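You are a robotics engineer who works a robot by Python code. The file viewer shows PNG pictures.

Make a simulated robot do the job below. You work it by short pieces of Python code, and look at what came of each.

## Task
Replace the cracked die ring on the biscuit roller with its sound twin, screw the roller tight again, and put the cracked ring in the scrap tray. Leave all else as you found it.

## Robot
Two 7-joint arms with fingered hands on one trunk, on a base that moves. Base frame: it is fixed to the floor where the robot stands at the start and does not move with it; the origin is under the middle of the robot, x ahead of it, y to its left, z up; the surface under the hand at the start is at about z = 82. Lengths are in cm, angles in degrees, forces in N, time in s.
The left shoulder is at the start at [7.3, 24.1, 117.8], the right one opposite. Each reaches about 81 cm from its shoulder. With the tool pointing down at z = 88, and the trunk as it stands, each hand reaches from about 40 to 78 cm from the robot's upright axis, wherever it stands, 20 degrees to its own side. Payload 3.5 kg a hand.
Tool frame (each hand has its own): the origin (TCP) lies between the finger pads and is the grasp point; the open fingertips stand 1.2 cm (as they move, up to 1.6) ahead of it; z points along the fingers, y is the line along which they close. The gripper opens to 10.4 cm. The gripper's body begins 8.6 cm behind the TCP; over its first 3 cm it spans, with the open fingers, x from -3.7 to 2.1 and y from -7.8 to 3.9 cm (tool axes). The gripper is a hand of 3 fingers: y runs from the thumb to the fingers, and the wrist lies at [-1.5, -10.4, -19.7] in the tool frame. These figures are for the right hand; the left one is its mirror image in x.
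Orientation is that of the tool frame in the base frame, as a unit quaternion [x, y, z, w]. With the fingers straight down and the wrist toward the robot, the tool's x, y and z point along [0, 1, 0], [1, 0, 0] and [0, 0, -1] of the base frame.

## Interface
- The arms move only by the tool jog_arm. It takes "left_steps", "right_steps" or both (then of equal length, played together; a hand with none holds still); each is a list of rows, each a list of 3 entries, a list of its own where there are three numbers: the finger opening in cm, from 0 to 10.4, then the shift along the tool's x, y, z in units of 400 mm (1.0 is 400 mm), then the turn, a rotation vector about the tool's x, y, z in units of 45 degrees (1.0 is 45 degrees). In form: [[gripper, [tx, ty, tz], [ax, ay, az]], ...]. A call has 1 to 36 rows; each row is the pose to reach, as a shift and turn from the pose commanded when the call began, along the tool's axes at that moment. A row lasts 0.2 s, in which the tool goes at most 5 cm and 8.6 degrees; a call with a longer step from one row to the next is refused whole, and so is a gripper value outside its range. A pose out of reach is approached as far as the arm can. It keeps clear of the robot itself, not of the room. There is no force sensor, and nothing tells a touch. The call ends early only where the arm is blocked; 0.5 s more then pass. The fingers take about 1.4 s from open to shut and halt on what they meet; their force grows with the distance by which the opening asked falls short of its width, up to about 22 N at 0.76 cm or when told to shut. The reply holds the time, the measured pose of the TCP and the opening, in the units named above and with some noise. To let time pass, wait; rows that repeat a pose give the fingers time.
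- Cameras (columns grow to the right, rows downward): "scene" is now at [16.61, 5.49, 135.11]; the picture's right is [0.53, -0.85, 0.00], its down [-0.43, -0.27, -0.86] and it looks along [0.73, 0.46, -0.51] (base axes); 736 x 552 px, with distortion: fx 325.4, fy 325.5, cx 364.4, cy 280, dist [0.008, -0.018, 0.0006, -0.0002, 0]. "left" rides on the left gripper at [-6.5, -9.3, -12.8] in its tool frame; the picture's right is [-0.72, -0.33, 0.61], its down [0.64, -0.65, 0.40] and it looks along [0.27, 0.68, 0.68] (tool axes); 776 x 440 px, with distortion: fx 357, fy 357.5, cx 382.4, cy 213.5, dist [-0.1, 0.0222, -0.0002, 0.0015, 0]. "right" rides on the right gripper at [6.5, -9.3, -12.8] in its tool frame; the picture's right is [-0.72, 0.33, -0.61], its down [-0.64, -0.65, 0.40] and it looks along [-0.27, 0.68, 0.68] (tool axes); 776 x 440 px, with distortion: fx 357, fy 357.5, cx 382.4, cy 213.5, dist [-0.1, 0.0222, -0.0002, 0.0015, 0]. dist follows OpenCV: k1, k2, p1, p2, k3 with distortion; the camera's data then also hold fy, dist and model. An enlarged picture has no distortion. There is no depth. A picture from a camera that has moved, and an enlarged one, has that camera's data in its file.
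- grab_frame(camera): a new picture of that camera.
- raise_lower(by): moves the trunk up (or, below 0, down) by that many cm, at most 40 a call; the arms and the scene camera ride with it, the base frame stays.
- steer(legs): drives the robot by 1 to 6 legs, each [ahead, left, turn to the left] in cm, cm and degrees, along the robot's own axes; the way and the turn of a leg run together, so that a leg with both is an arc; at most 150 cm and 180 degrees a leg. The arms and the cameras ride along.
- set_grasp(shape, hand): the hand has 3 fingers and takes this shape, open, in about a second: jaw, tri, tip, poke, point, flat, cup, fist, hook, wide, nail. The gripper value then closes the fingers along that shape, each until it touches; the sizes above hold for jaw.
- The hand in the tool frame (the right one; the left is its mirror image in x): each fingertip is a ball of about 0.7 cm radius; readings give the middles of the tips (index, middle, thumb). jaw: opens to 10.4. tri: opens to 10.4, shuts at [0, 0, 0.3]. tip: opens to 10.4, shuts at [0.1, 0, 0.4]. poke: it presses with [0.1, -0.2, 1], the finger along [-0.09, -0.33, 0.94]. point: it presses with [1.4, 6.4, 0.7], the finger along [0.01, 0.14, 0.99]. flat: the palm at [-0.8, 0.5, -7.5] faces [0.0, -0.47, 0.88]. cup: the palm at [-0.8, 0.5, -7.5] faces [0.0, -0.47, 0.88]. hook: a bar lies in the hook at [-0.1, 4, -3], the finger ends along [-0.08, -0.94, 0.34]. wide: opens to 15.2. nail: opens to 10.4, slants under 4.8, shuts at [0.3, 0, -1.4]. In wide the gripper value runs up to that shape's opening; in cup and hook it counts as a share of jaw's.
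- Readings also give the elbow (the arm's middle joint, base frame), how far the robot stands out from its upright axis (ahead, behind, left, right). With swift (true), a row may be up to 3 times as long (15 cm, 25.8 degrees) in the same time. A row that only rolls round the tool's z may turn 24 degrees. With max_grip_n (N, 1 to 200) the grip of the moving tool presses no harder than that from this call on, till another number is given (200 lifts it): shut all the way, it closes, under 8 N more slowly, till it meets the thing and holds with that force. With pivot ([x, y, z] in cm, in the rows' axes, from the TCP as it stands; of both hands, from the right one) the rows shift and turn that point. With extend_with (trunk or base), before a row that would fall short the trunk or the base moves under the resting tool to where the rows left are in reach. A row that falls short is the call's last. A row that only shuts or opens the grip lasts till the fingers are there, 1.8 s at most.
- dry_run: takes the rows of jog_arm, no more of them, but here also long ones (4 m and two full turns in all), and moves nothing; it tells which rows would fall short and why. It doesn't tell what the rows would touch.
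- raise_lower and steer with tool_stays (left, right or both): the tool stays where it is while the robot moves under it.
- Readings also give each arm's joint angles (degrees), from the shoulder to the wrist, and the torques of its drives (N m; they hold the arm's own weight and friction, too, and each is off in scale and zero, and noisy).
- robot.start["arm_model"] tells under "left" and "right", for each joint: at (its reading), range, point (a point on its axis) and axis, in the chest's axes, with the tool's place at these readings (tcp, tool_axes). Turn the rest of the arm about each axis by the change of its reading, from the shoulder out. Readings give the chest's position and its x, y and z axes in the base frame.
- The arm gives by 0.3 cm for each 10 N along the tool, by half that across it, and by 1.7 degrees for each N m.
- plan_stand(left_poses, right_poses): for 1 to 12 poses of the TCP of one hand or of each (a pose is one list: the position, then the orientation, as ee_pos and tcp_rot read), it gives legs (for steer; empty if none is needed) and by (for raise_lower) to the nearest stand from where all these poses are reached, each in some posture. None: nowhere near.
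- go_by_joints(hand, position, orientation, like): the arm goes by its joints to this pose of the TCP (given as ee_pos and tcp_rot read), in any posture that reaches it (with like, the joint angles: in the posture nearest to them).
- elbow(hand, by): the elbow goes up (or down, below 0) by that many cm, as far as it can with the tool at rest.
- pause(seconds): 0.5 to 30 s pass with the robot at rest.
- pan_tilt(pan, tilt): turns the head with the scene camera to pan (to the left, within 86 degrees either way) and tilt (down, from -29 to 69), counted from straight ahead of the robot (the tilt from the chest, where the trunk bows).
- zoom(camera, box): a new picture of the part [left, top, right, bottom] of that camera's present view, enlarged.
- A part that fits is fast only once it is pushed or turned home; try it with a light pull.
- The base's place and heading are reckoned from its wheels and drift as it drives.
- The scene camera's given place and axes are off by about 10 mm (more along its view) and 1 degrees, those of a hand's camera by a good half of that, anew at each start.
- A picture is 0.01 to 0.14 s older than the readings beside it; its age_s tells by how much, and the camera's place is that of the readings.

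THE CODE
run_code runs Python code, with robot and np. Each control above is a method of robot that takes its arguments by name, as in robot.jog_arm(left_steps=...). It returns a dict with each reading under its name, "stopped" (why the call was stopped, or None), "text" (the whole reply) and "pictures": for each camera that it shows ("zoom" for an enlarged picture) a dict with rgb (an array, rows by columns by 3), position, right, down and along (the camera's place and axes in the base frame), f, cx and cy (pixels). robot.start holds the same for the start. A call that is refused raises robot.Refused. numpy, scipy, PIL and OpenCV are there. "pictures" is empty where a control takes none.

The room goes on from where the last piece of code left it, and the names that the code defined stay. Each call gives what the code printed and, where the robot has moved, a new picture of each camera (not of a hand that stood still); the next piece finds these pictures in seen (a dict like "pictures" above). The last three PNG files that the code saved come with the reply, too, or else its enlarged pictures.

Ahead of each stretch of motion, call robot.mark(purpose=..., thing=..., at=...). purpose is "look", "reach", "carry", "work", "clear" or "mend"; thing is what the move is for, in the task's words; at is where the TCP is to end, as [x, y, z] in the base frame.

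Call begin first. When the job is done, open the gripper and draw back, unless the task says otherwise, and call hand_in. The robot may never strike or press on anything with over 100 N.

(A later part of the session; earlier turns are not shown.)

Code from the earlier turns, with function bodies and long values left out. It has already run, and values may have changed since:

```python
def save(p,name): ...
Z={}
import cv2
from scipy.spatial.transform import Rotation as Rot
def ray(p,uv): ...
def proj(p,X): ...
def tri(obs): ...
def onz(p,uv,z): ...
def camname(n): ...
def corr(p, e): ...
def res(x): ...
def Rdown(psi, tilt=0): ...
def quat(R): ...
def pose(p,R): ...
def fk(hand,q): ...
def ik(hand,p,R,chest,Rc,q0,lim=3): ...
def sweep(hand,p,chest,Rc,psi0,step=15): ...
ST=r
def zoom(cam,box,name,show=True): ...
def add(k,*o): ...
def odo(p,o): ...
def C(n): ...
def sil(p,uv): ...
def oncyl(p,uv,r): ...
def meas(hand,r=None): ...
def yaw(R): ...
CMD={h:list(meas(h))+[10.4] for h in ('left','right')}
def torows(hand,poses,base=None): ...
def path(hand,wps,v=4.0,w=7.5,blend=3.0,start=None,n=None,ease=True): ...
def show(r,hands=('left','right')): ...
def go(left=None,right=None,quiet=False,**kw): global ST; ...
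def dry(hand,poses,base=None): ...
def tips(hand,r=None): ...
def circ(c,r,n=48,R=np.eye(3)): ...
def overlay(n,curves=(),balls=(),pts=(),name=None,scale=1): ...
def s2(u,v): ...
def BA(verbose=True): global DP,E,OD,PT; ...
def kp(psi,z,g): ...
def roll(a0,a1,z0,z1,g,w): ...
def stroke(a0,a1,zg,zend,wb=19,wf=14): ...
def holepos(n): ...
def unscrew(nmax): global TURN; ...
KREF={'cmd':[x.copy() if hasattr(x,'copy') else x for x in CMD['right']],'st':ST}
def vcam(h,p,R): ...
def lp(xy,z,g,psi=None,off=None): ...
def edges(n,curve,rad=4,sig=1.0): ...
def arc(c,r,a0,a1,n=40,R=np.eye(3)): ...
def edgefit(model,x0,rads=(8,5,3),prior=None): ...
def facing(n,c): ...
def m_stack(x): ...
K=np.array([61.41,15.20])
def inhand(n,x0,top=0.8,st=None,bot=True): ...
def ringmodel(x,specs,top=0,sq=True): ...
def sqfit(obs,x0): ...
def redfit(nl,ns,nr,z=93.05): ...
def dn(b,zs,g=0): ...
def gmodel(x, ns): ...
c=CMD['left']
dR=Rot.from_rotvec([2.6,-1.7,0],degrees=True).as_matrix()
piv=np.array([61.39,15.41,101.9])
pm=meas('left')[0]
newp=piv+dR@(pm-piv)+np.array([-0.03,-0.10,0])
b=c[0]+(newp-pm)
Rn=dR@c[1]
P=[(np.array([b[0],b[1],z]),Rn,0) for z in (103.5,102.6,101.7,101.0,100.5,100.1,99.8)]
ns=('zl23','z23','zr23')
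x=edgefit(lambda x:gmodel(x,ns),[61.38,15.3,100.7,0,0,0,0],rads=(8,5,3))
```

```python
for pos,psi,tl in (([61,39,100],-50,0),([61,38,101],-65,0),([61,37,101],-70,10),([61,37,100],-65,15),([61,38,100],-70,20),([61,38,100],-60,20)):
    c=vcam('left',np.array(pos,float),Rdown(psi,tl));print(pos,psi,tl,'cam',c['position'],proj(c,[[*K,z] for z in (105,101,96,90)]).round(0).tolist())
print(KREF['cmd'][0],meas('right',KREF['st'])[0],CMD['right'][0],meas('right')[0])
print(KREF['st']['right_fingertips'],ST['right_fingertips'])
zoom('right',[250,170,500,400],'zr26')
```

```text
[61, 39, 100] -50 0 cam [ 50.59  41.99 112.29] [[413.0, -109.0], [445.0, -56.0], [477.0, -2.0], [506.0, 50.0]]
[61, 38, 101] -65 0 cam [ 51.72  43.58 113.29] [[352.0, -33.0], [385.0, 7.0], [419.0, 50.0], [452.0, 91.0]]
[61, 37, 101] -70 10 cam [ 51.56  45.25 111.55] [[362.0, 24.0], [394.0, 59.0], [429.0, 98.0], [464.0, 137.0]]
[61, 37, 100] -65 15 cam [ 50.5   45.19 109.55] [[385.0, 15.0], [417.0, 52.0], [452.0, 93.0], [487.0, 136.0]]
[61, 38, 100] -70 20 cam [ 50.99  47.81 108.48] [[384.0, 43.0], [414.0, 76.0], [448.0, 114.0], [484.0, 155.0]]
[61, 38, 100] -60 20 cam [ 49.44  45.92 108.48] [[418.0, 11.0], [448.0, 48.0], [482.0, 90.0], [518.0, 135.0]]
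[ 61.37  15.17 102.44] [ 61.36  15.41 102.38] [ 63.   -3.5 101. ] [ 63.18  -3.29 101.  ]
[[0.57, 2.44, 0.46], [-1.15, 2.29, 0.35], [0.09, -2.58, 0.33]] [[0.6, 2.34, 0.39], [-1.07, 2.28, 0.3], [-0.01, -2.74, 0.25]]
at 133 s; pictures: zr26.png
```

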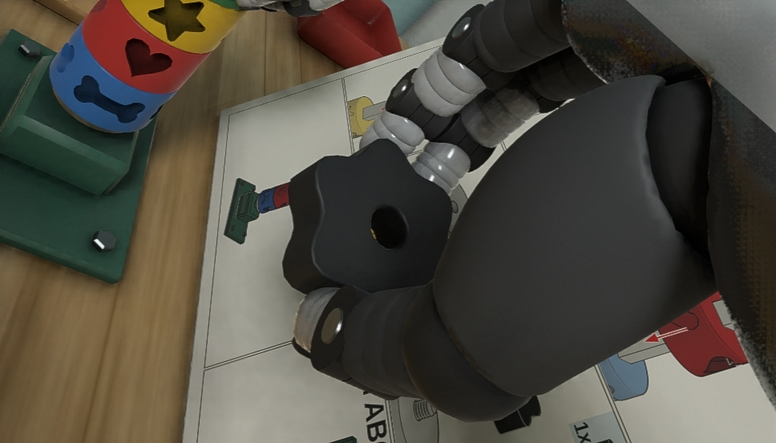

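```python
c=CMD['left']
robot.mark(purpose='clear',thing='green die ring with the washer',at=[61,38.5,101])
go(left=[(c[0],c[1],7.6)],quiet=True)
WAIT=(np.array([61,38.5,101.]),Rdown(-68,14),7.2)
PLf=path('left',[(np.array([*c[0][:2],103.8]),c[1],7.6),(np.array([61,25,103.8]),Rdown(-56,4),7.6),WAIT],v=3.5,blend=2.5)
KR=np.array([61.37,15.13])
PR=[tuple(CMD['right'])]*4+path('right',[([62,5,104.5],Rdown(110,8),0),([*KR,105.2],Rdown(148),0),([*KR,103.3],Rdown(148),0)],v=3,w=7.5,blend=2)
dry('left',PLf);dry('right',PR)
robot.mark(purpose='carry',thing='knob: back onto the stud',at=[61.37,15.13,102.1])
r=go(left=PLf,right=PR)
print(r['stands out'])
zoom('left',[320,0,520,150],'zl27');zoom('right',[250,170,500,400],'zr27');zoom('scene',[260,150,400,255],'z27')
```

```text
every row is in reach
left fingertips at the last pose, as now bent (base frame): [[62.2, 34.0, 101.6], [63.7, 34.7, 101.6], [59.4, 42.6, 99.5]]
every row is in reach
right fingertips at the last pose, as now bent (base frame): [[59.1, 15.9, 102.9], [60.0, 17.3, 102.9], [63.7, 13.7, 103.0]]
t 138.3 stopped None
left [ 61.    38.49 101.02] yaw -67.9 err [ 0.   -0.01  0.02] [0.04 0.16 0.06] gap 7.2 
  tips [[-0.55, 4.26, 0.4], [1.09, 4.39, 0.32], [-0.03, -4.43, 0.31]] 
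  q [37.9, 75.3, -19.8, 105.5, 118.0, -68.5, -50.2] elbow [30.04, 59.77, 111.78] 
  tq [6.53, 8.47, 6.42, -0.05, 0.66, 0.57, -0.04]
right [ 61.53  15.29 103.29] yaw 148.1 err [ 0.16  0.16 -0.01] [-0.16  0.04  0.05] gap 3.36 
  tips [[0.6, 2.34, 0.39], [-1.07, 2.26, 0.46], [-0.01, -2.74, 0.25]] 
  q [101.3, -8.4, -82.5, 46.8, 124.5, -97.5, -87.9] elbow [53.06, -10.24, 119.85] 
  tq [12.21, 0.73, 4.12, 0.49, 0.58, 0.0, 0.04]
[60.8, 24.0, 59.8, 30.0]
at 138 s; pictures: scene, right, left, zl27.png, zr27.png, z27.png
```

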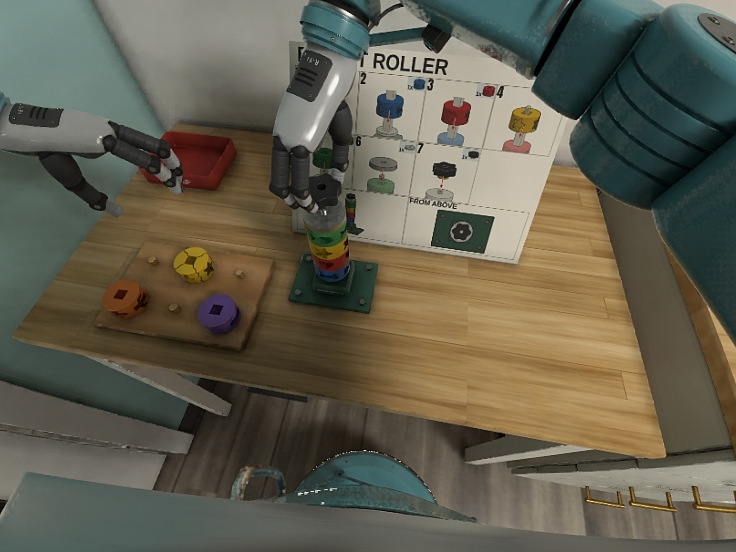

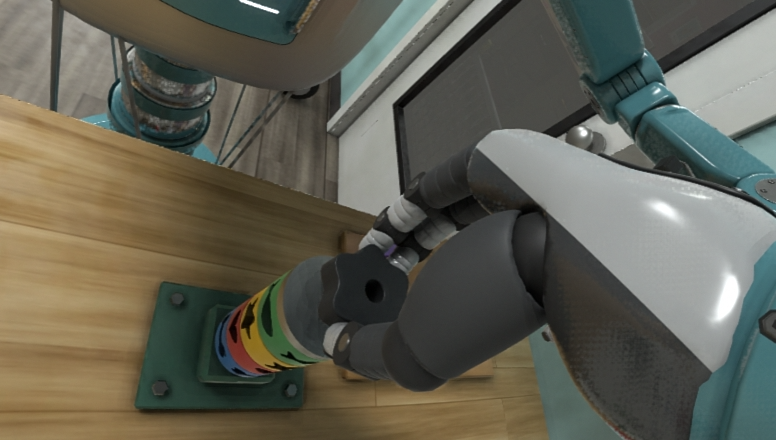

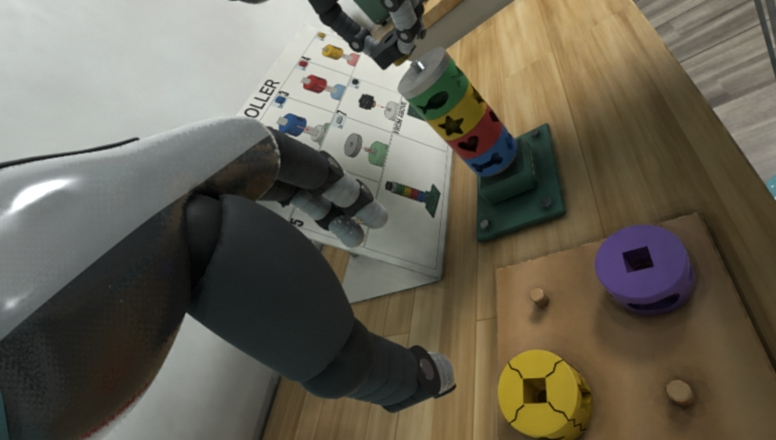

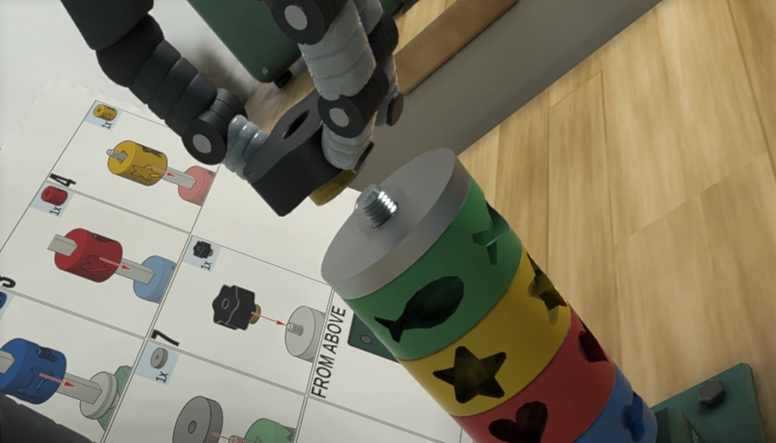

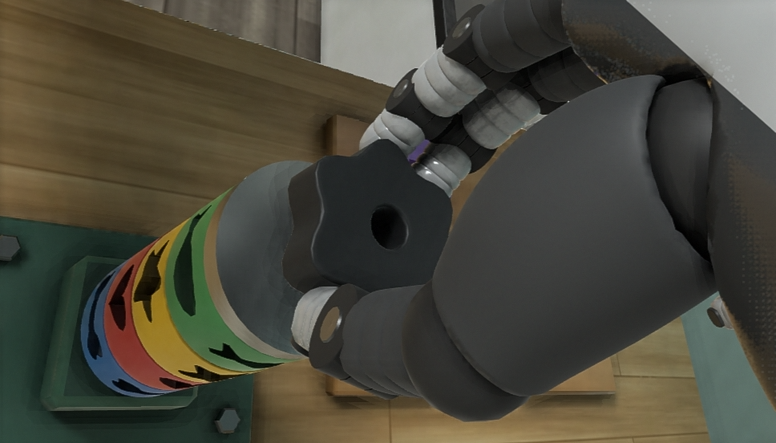

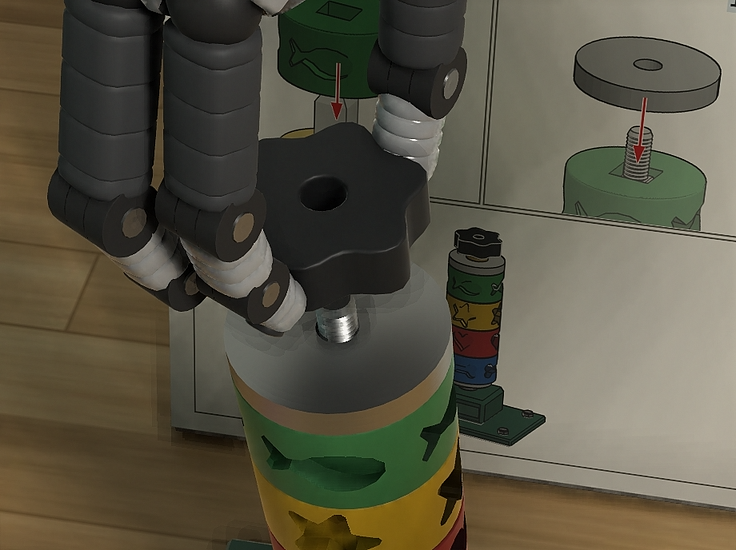

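```python
print('hole',tri([(C('z27'),(323,193)),(C('zr27'),(389,227)),(C('zl27'),(296,125))]))
print('stud',tri([(C('z27'),(336,303)),(C('zl27'),(369,195))]), 'washer hole',tri([(C('z27'),(339,326)),(C('zl27'),(382,212))]))
print('on thread hole',tri([(C('z8'),(327,255)),(C('zr8'),(384,221))]))
zoom('left',[365,20,435,85],'zl27b')
def kmodel(x,specs,r0=2.17,am=0.2):
    R=Rot.from_rotvec([x[3],x[4],0],degrees=True).as_matrix();c=np.array(x[:3]);M=[]
    for n,rngs,hole in specs:
        for a0,a1 in rngs:
            t=np.radians(np.linspace(a0,a1,int((a1-a0)/2)));r=r0+am*np.cos(6*(t-np.radians(x[5])))
            M.append((n,c+np.c_[r*np.cos(t),r*np.sin(t),0*t]@R.T))
        if hole: M.append((n,arc(c,0.53,0,360,40,R)))
    return M
SPK=lambda s,r:[(s,[(-130,55),(170,230)],1),(r,[(-140,-10),(90,260)],1)]
xa=edgefit(lambda x:kmodel(x,SPK('z8','zr8')),[61.4,15.2,102.05,0,0,-5],rads=(9,6,4));print('on thread',xa)
xb=edgefit(lambda x:kmodel(x,SPK('z27','zr27')+[('zl27',[],1)]),[61.5,15.15,103.7,0,0,-5],rads=(9,6,4));print('now',xb)
for n in ('z27','zr27'): overlay(n,[c for m,c in kmodel(xb,SPK('z27','zr27')) if m==n])
overlay('zl27b',[np.array([[61.38,15.2,96],[61.38,15.2,106]]),circ(xb[:3],.53,R=Rot.from_rotvec([xb[3],xb[4],0],degrees=True).as_matrix())])
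```

```text
hole (array([ 61.7 ,  15.19, 103.8 ]), [0.07, 0.04, 0.06])
stud (array([ 61.34,  15.17, 100.66]), [0.07, 0.07]) washer hole (array([61.34, 15.18, 99.92]), [0.12, 0.12])
on thread hole (array([ 61.26,  15.21, 102.19]), [0.01, 0.01])
  fit n 330 median |res| 0.78 px
on thread [ 61.27  15.22 102.16  -0.39  -0.16  -6.58]
  fit n 342 median |res| 0.81 px
now [ 61.69  15.23 103.7   -0.2   -0.87  -7.71]
at 138 s; pictures: z27_o.png, zr27_o.png, zl27b_o.png
```

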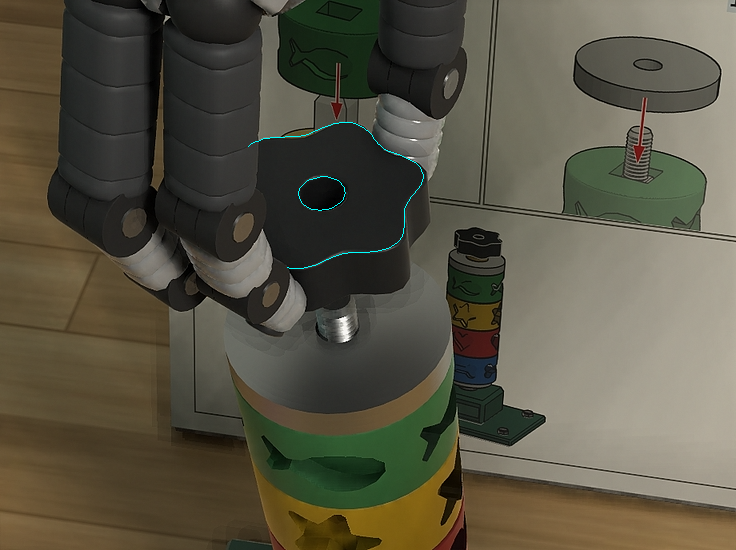

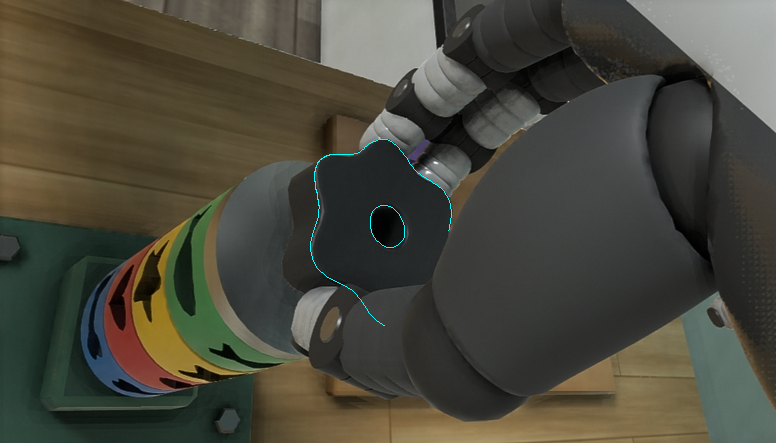

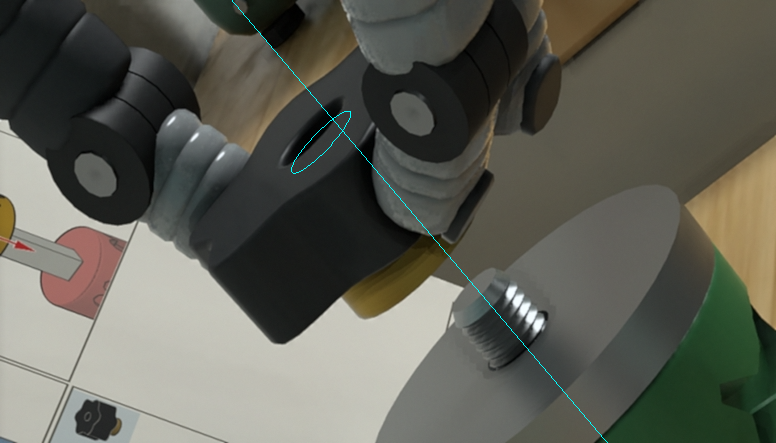

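```python
c=CMD['right'];bk=c[0]+[-0.38,-0.01,0]
r=go(right=[(np.array([bk[0],bk[1],z]),c[1],0) for z in (103.1,102.8,102.5,102.2,101.9)])
zoom('left',[375,25,445,90],'zl28');zoom('right',[250,170,500,400],'zr28');zoom('scene',[260,150,400,255],'z28')
xb=edgefit(lambda x:kmodel(x,SPK('z28','zr28')),[61.3,15.2,102.5,0,0,-7],rads=(9,6,4));print('now',xb,holepos('z28'))
overlay('zl28',[np.array([[61.38,15.2,96],[61.38,15.2,106]])])
```

```text
t 139.7 stopped None
right [ 61.11  15.1  102.08] yaw 148.0 err [ 0.12 -0.02  0.18] [-0.16  0.04 -0.  ] gap 3.33 
  tips [[0.6, 2.34, 0.39], [-1.07, 2.26, 0.46], [-0.01, -2.74, 0.25]] 
  q [101.2, -7.5, -85.9, 49.0, 126.8, -94.6, -88.2] elbow [53.04, -10.82, 119.57] 
  tq [10.74, -0.9, 3.77, 0.61, 0.47, 0.23, -0.09]
  fit n 326 median |res| 0.74 px
now [ 61.3   15.22 102.52   0.12  -0.08  -6.37] (array([ -0.39, -17.1 ]), np.float32(0.9589213), np.float32(0.8770594))
at 140 s; pictures: scene, right, zr28.png, z28.png, zl28_o.png
```

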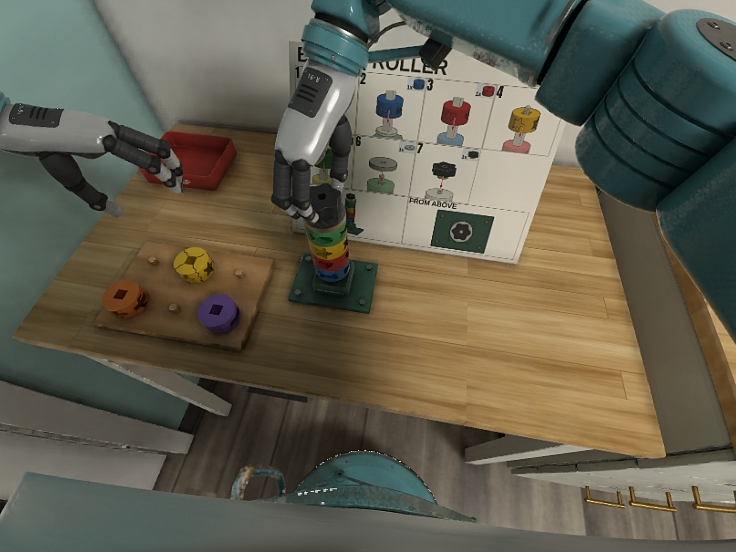

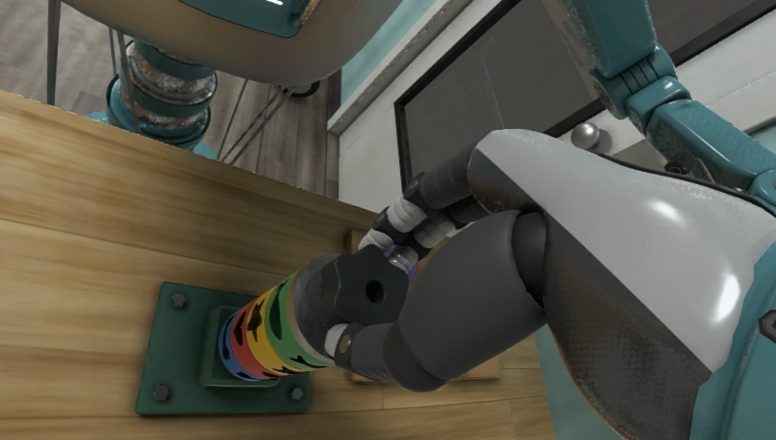

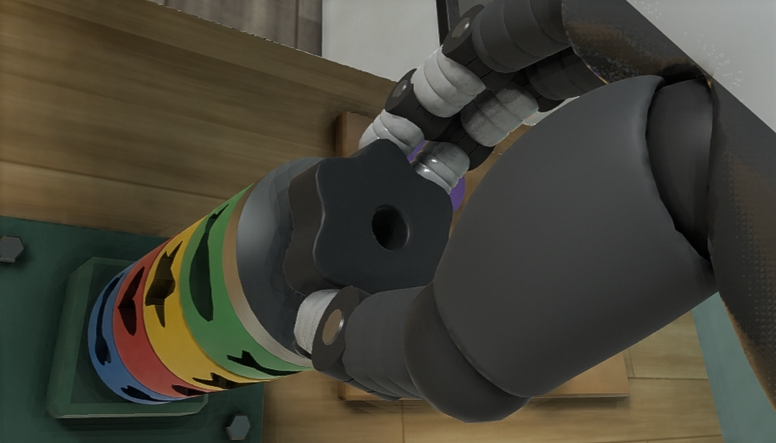

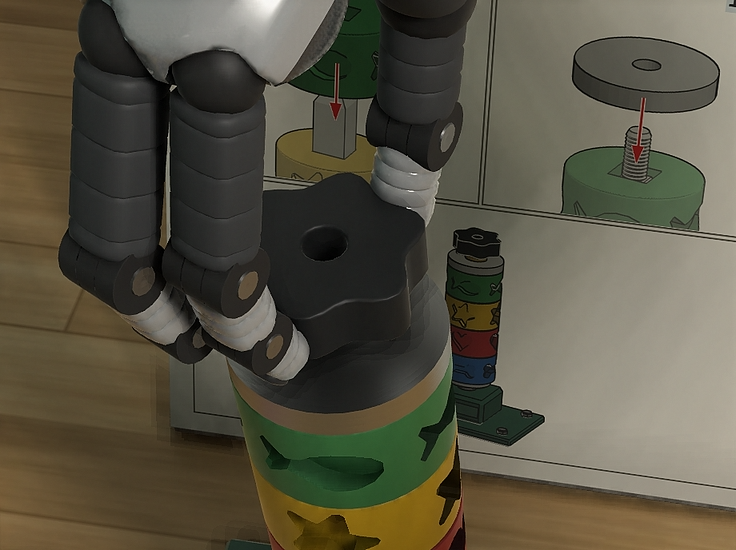

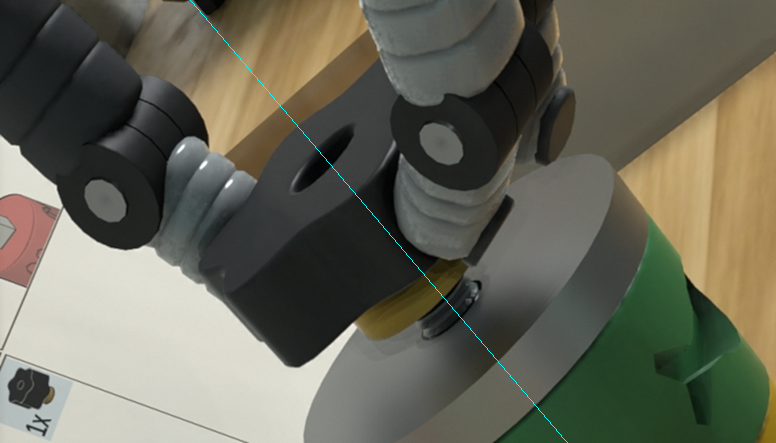

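```python
c=CMD['right'];K=np.array([61.19,15.13]);GO=c[1].T@np.array([*(K-c[0][:2]),0]);print(GO)
robot.mark(purpose='work',thing='knob: screw it tight',at=[61.35,15.2,101.5])
A=[144]+list(np.linspace(144,-28,22)[1:])+[-32]
r=go(right=[kp(a,101.9-0.075*(148-a)/180,0) for a in A],max_grip_n=200)
zoom('left',[375,25,445,90],'zl29');zoom('right',[250,170,500,400],'zr29');zoom('scene',[260,150,400,255],'z29')
print(holepos('z29'))
```

```text
[-0.11 -0.16  0.  ]
t 144.6 stopped None
right [ 61.51  15.15 101.92] yaw -32.4 err [0.12 0.01 0.09] [ 0.17 -0.3  -0.36] gap 3.28 
  tips [[0.6, 2.34, 0.39], [-1.12, 2.35, 0.26], [0.07, -2.67, 0.3]] 
  q [114.8, -11.8, -95.9, 86.1, 76.7, -105.0, 126.3] elbow [51.88, -8.57, 124.87] 
  tq [9.03, 0.99, 3.7, -0.15, 0.36, -0.34, -0.07]
(array([ -0.66, -20.92]), np.float32(0.9180746), np.float32(0.78991884))
at 145 s; pictures: scene, right, zl29.png, zr29.png, z29.png
```

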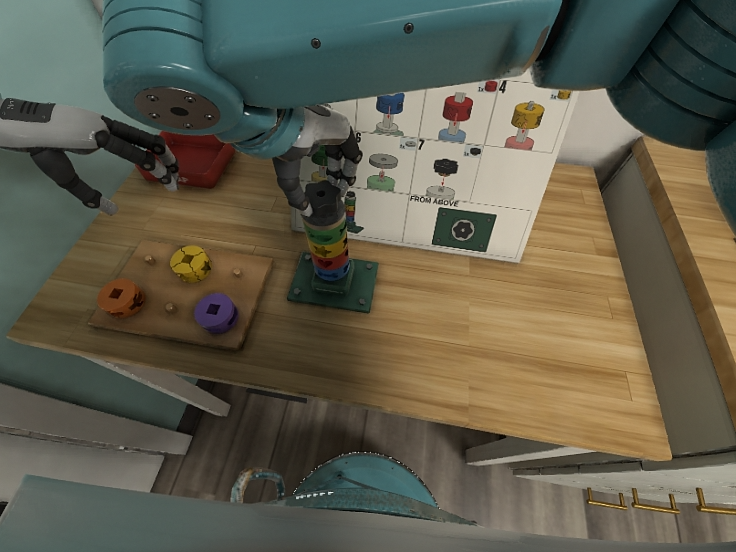

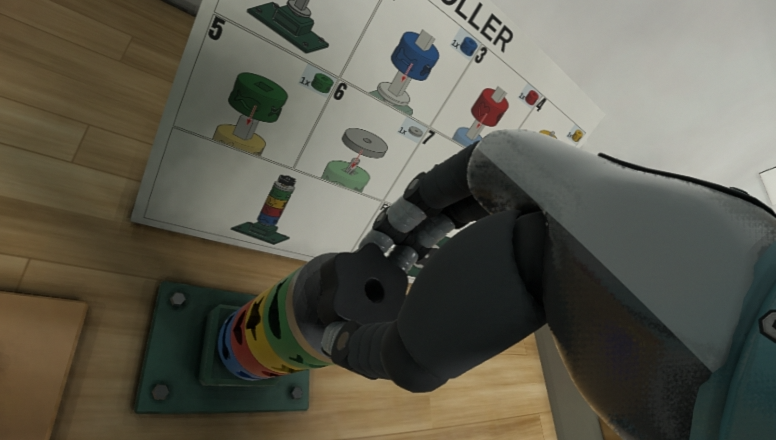

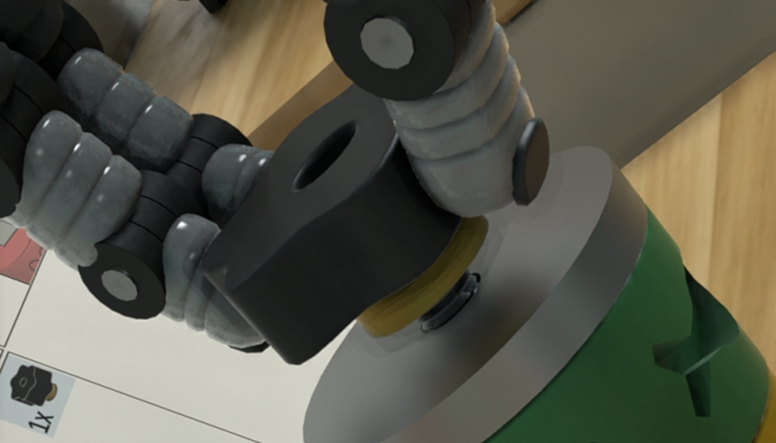

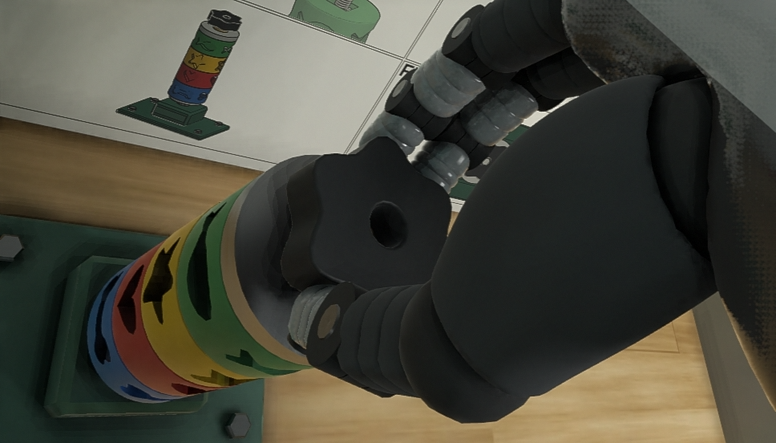

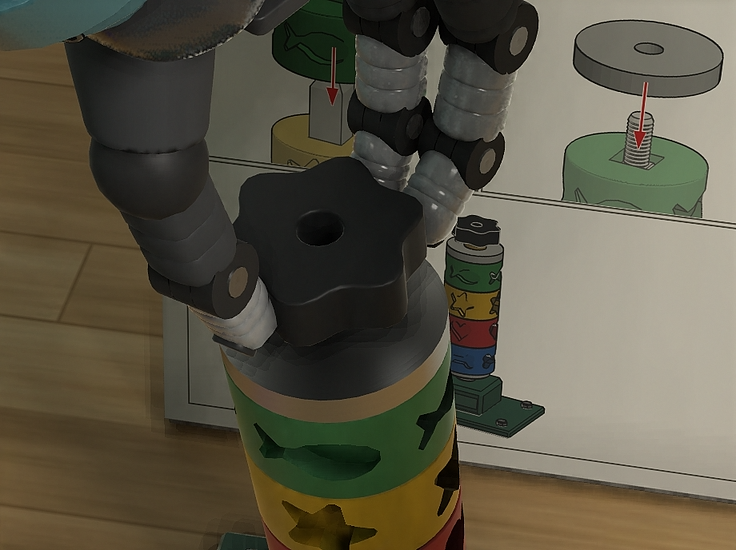

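```python
K=np.array([61.21,15.15]);GO=np.zeros(3);DONE=180
def gap_l(n,ref='zl29'):
    im=Z[n]['rgb'].astype(np.float32);rf=Z[ref]['rgb'].astype(np.float32)
    def m(box,rad):
        x0,y0,x1,y1=box;t=rf[y0:y1,x0:x1];xa,ya=max(x0-rad,0),max(y0-rad,0);s=im[ya:y1+rad,xa:x1+rad]
        c=cv2.matchTemplate(s,t,cv2.TM_CCOEFF_NORMED);j,i=np.unravel_index(c.argmax(),c.shape)
        return np.array([i+xa-x0,j+ya-y0],float),float(c.max())
    a,ca=m((288,118,362,196),70);b,cb=m((630,255,750,420),22)
    p=C(n);u=proj(p,[[61.38,15.2,102.5],[61.38,15.2,101.5]]);d=u[1]-u[0]
    return round(float((a-b)@d/(d@d)),3),round(ca,2),round(cb,2)
print(gap_l('zl28'))
def screw(nmax):
    global DONE
    for i in range(nmax):
        zg=101.42+0.15*(1440-DONE)/360
        r=go(right=stroke(148,-32,zg,zg-0.1),quiet=True);DONE+=180
        zoom('left',[375,25,445,90],'zlk',show=False)
        dz,ca,cb=gap_l('zlk');p,R=meas('right');ey=yaw(R)+32
        print(DONE,'t',r['clock'],'down',dz,'exp %.3f'%(0.15*(DONE-180)/360),ca,cb,'yaw err %.1f'%ey,'gap',r['right_finger_gap'],p,r['right_fingertips'],r['right_joint torques'])
        if r['stopped'] or abs(dz-0.15*(DONE-180)/360)>0.08 or abs(ey)>1.2 or not 3.0<r['right_finger_gap']<3.9: break
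    save(Z['zlk'],'zlk.png');zoom('right',[250,170,500,400],'zrk')
screw(2)
```

```text
(-0.078, 0.98, 0.99)
360 t 152.8 down 0.057 exp 0.075 0.99 1.0 yaw err 0.2 gap 3.46 [ 61.3   15.33 101.81] [[0.6, 2.58, 0.41], [-1.15, 2.49, 0.46], [0.07, -2.58, 0.3]] [10.61, 1.88, 5.57, -0.92, 0.01, -0.51, -0.01]
540 t 161.6 down 0.144 exp 0.150 0.99 1.0 yaw err -0.1 gap 3.36 [ 61.47  15.19 101.83] [[0.56, 2.44, 0.4], [-1.16, 2.45, 0.38], [-0.05, -2.52, 0.3]] [9.69, 0.28, 5.36, -0.16, 0.07, 0.07, 0.02]
at 162 s; pictures: scene, zlk.png, zrk.png
```

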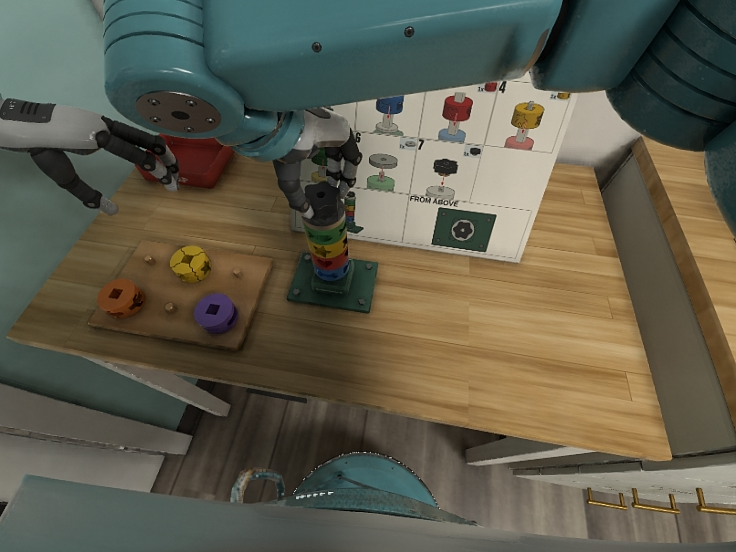

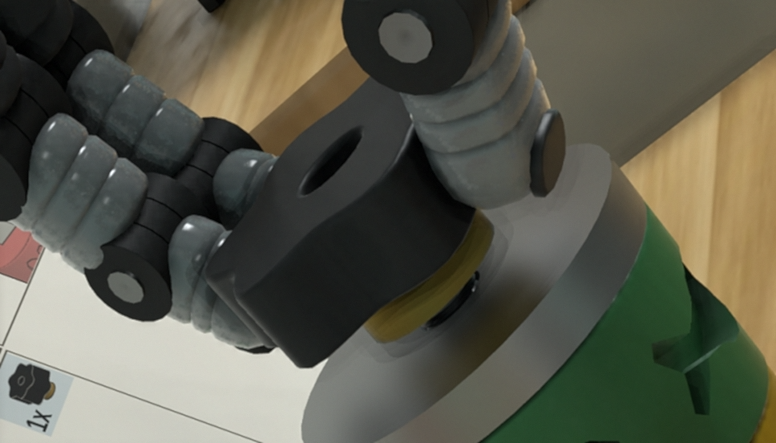

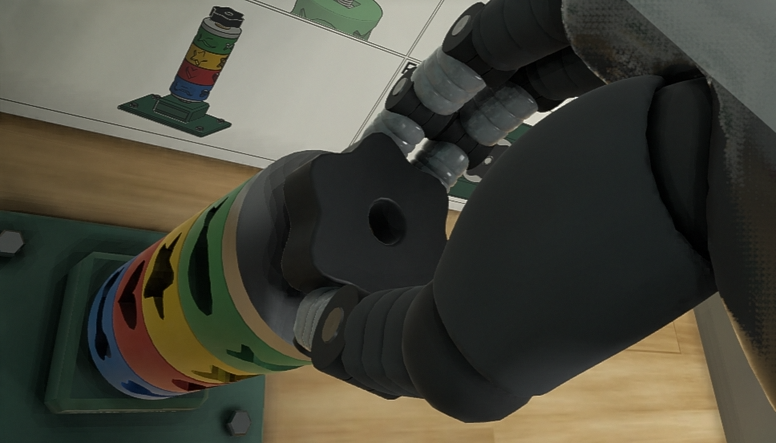

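```python
screw(4)
```

```text
720 t 169.9 down 0.211 exp 0.225 0.99 1.0 yaw err -0.1 gap 3.26 [ 61.49  15.37 101.66] [[0.49, 2.42, 0.36], [-1.11, 2.51, 0.36], [-0.05, -2.52, 0.3]] [9.33, 1.09, 5.38, -0.2, 0.53, -0.39, -0.05]
900 t 178.3 down 0.299 exp 0.300 0.99 1.0 yaw err -0.1 gap 3.44 [ 61.37  15.15 101.7 ] [[0.58, 2.45, 0.38], [-1.1, 2.46, 0.27], [-0.05, -2.52, 0.3]] [9.01, 1.02, 4.72, -1.1, -0.15, -0.01, -0.03]
1080 t 187.0 down 0.384 exp 0.375 0.99 1.0 yaw err -0.3 gap 3.35 [ 61.45  15.16 101.54] [[0.58, 2.45, 0.38], [-1.13, 2.42, 0.36], [0.2, -2.56, 0.3]] [10.19, 0.48, 5.55, -0.91, 0.08, -0.1, -0.04]
1260 t 195.3 down 0.43 exp 0.450 0.99 1.0 yaw err -0.1 gap 3.28 [ 61.36  15.19 101.58] [[0.58, 2.45, 0.38], [-1.13, 2.42, 0.36], [0.08, -2.64, 0.31]] [9.52, -0.11, 5.18, -0.2, 0.33, 0.02, 0.0]
at 195 s; pictures: scene, right, zlk.png, zrk.png
```

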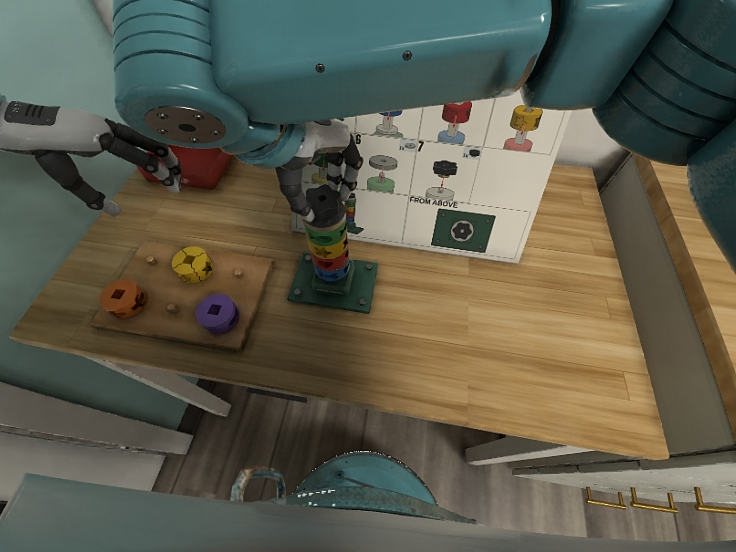

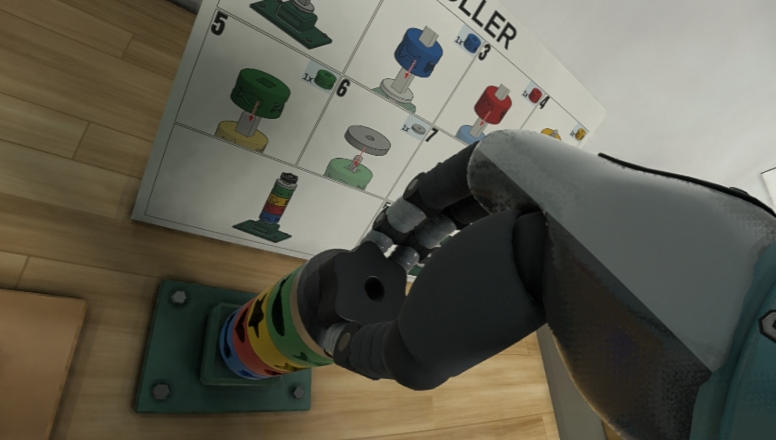

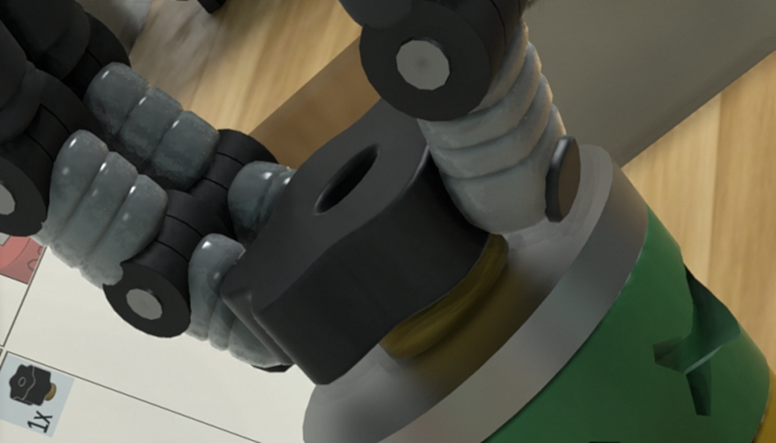

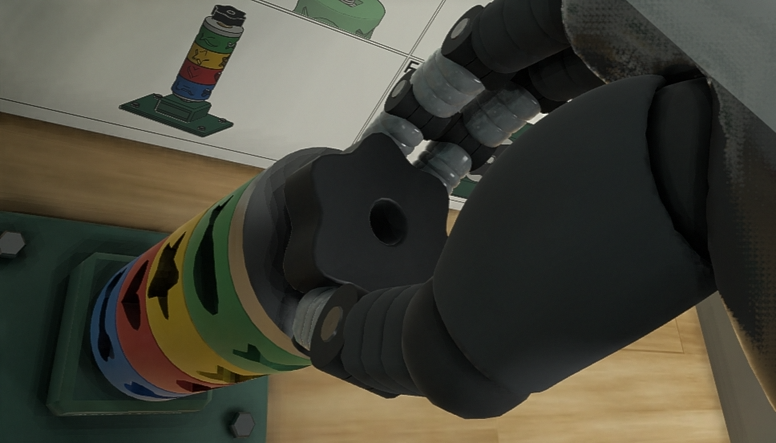

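```python
def knoblag(name='zrk'):
    zoom('right',[250,170,500,400],name,show=False)
    p,R=meas('right');psi=yaw(R)
    def m(x):
        c=p+R@[x[0],x[1],x[2]];M=[]
        for a0,a1 in ((-285,-155),(-58,40)):
            t=np.radians(psi+np.linspace(a0,a1,60));r=2.17+0.2*np.cos(6*(t-np.radians(psi+x[3])))
            M.append((name,c+np.c_[r*np.cos(t),r*np.sin(t),0*t]))
        M.append((name,arc(c,0.53,0,360,40)));return M
    best=None
    x=edgefit(m,KL0,rads=(10,6,4),prior=[1,1,0.3,100]);overlay(name,[c for _,c in m(x)])
    return x
KL0=np.array([0,0,-0.45,26.]);KL0=knoblag();print('free-running',KL0,ST['right_joint torques'])
c=CMD['right'];zg=101.47
P=[(c[0],c[1],6.8)]+roll(-32,148,zg,zg,6.8,19)+[kp(148,zg,0)]+roll(148,13,zg,zg-0.07,0,12)
r=go(right=P);DONE+=135
print(knoblag());zoom('left',[375,25,445,90],'zlk');print(gap_l('zlk'))
```

```text
fit n 153 median |res| 0.71 px
free-running [-0.09  0.14 -0.42 29.74] [9.52, -0.11, 5.18, -0.2, 0.33, 0.02, 0.0]
t 203.3 stopped None
right [ 61.38  15.37 101.43] yaw 13.1 err [0.17 0.22 0.03] [ 0.18 -0.14  0.07] gap 3.32 
  tips [[0.47, 2.39, 0.41], [-1.13, 2.42, 0.36], [0.08, -2.64, 0.31]] 
  q [125.1, 1.2, -106.5, 104.8, 73.1, -69.1, 96.9] elbow [51.42, -15.18, 129.72] 
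  tq [9.95, 1.34, 4.95, -0.41, 0.7, -0.14, -0.05]
  fit n 144 median |res| 0.57 px
[-0.31 -0.02 -0.52 29.6 ]
(0.499, 0.97, 1.0)
at 203 s; pictures: scene, right, zrk_o.png, zlk.png
```

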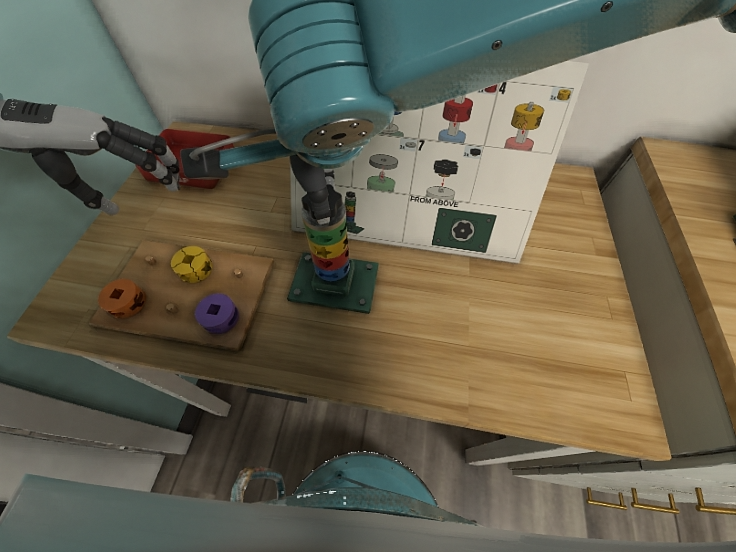

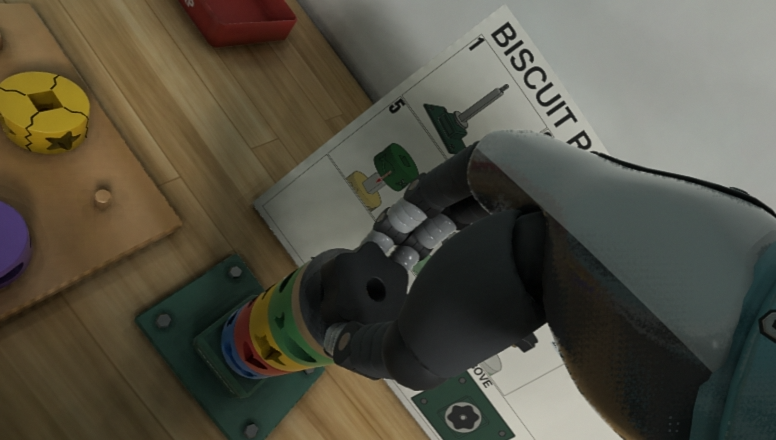

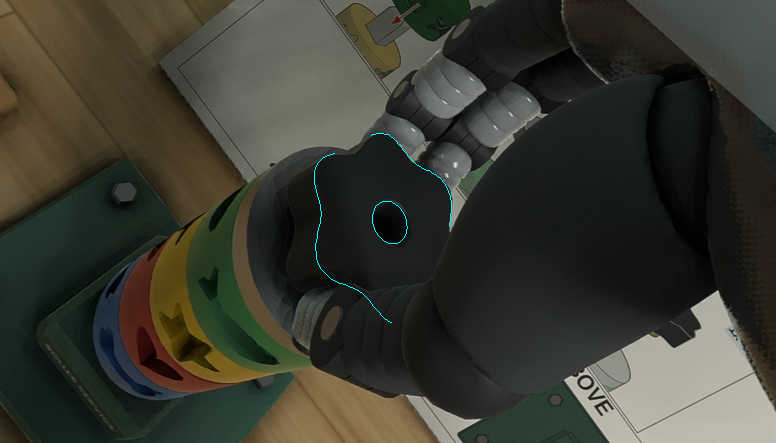

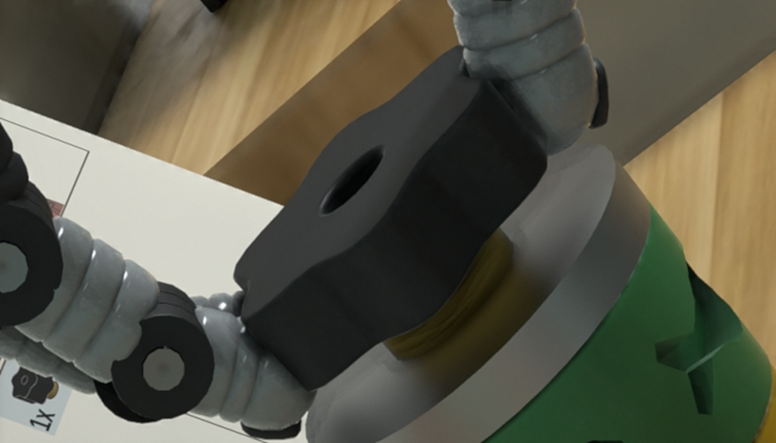

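```python
PSI=13
def tighten(step,nmax,lim=-47):
    global PSI,DONE
    for i in range(nmax):
        if PSI-step<lim: break
        n=int(np.ceil(step/7.5));z=CMD['right'][0][2]
        r=go(right=[kp(PSI-step*(k+1)/n,z,0) for k in range(n)],quiet=True);PSI-=step;DONE+=step
        x=knoblag();ey=yaw(meas('right')[1])-PSI
        print(DONE,'psi',PSI,'yaw err %.2f'%ey,'lag %.1f'%(x[3]-KL0[3]),x[:3],'gap',r['right_finger_gap'],r['right_fingertips'],r['right_joint torques'],r['right_ee_pos'])
        if r['stopped'] or ey>0.8 or x[3]-KL0[3]>4: break
    zoom('left',[375,25,445,90],'zlk');print(gap_l('zlk'))
tighten(15,4)
```

```text
fit n 151 median |res| 0.57 px
1410 psi -2 yaw err 0.05 lag 0.3 [-0.28 -0.07 -0.54] gap 3.32 [[0.47, 2.39, 0.41], [-1.13, 2.42, 0.36], [0.08, -2.64, 0.31]] [8.96, 1.38, 4.74, -0.53, 0.69, 0.0, -0.02] [61.41, 15.36, 101.41]
  fit n 155 median |res| 0.67 px
1425 psi -17 yaw err 0.01 lag 0.4 [-0.34  0.24 -0.49] gap 3.32 [[0.47, 2.39, 0.41], [-1.13, 2.42, 0.36], [0.08, -2.64, 0.31]] [9.29, 0.94, 5.22, -0.49, 0.43, -0.27, -0.04] [61.43, 15.32, 101.42]
  fit n 153 median |res| 0.76 px
1440 psi -32 yaw err 0.05 lag 0.5 [-0.26  0.15 -0.33] gap 3.27 [[0.47, 2.39, 0.41], [-1.13, 2.42, 0.36], [0.08, -2.64, 0.31]] [9.03, 0.18, 5.44, 0.49, 1.22, -0.59, -0.19] [61.51, 15.26, 101.42]
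  fit n 152 median |res| 0.77 px
1455 psi -47 yaw err 0.18 lag 2.2 [-0.4   0.24 -0.39] gap 3.27 [[0.47, 2.39, 0.41], [-1.21, 2.42, 0.41], [-0.14, -2.68, 0.3]] [9.27, 0.56, 4.67, -0.27, 0.41, -0.55, -0.06] [61.46, 15.22, 101.32]
(0.536, 0.82, 0.99)
at 206 s; pictures: scene, right, zrk_o.png, zlk.png
```

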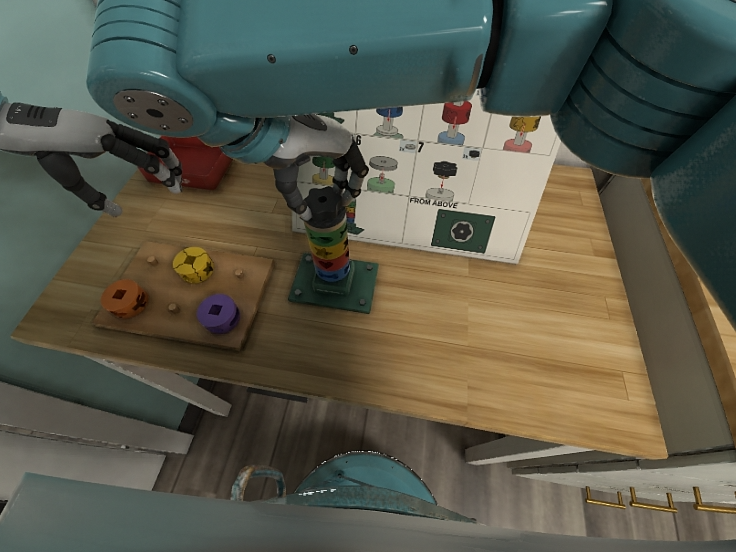

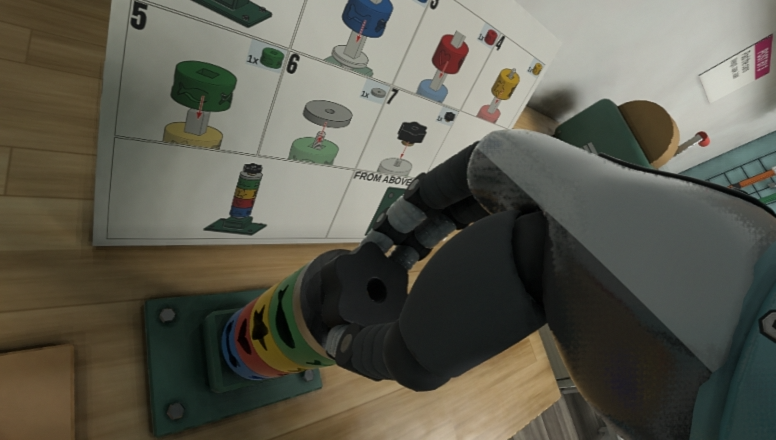

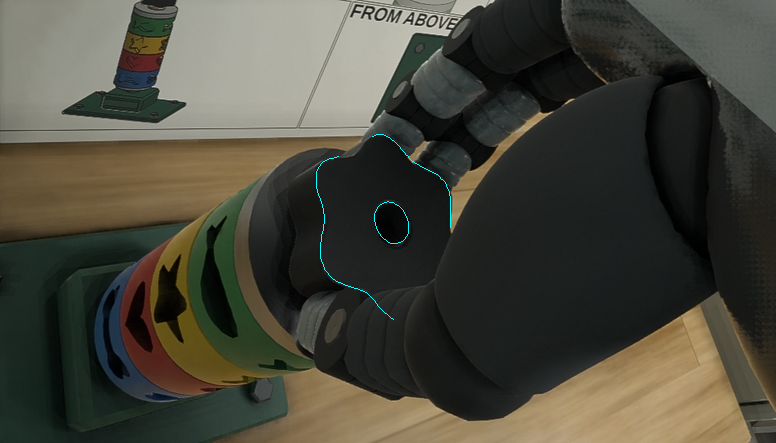

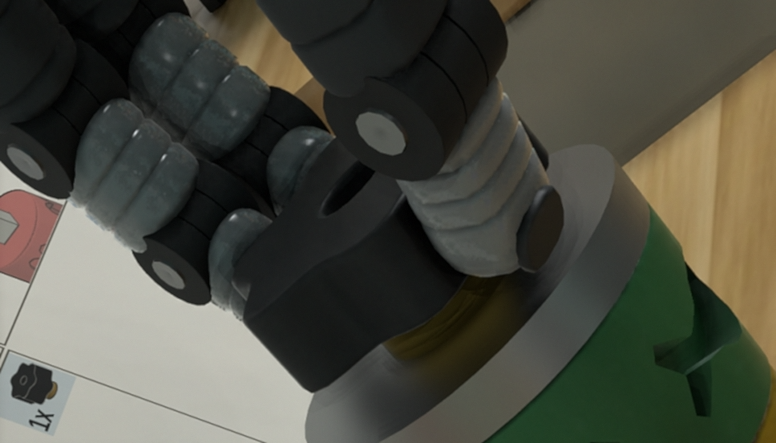

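```python
dry('right',[kp(a,CMD['right'][0][2],0) for a in (-55,-62,-70)])
tighten(15,1,lim=-63)
```

```text
every row is in reach
right fingertips at the last pose, as now bent (base frame): [[62.5, 13.1, 101.0], [61.0, 12.4, 101.0], [60.3, 17.6, 101.1]]
  fit n 149 median |res| 0.82 px
1470 psi -62 yaw err 0.24 lag 2.9 [-0.22  0.22 -0.4 ] gap 3.27 [[0.47, 2.39, 0.41], [-1.09, 2.46, 0.4], [-0.06, -2.66, 0.31]] [10.02, 0.76, 4.38, -0.84, 0.36, -0.91, -0.06] [61.47, 15.17, 101.33]
(-0.097, 0.6, 0.99)
at 207 s; pictures: scene, right, zrk_o.png, zlk.png
```

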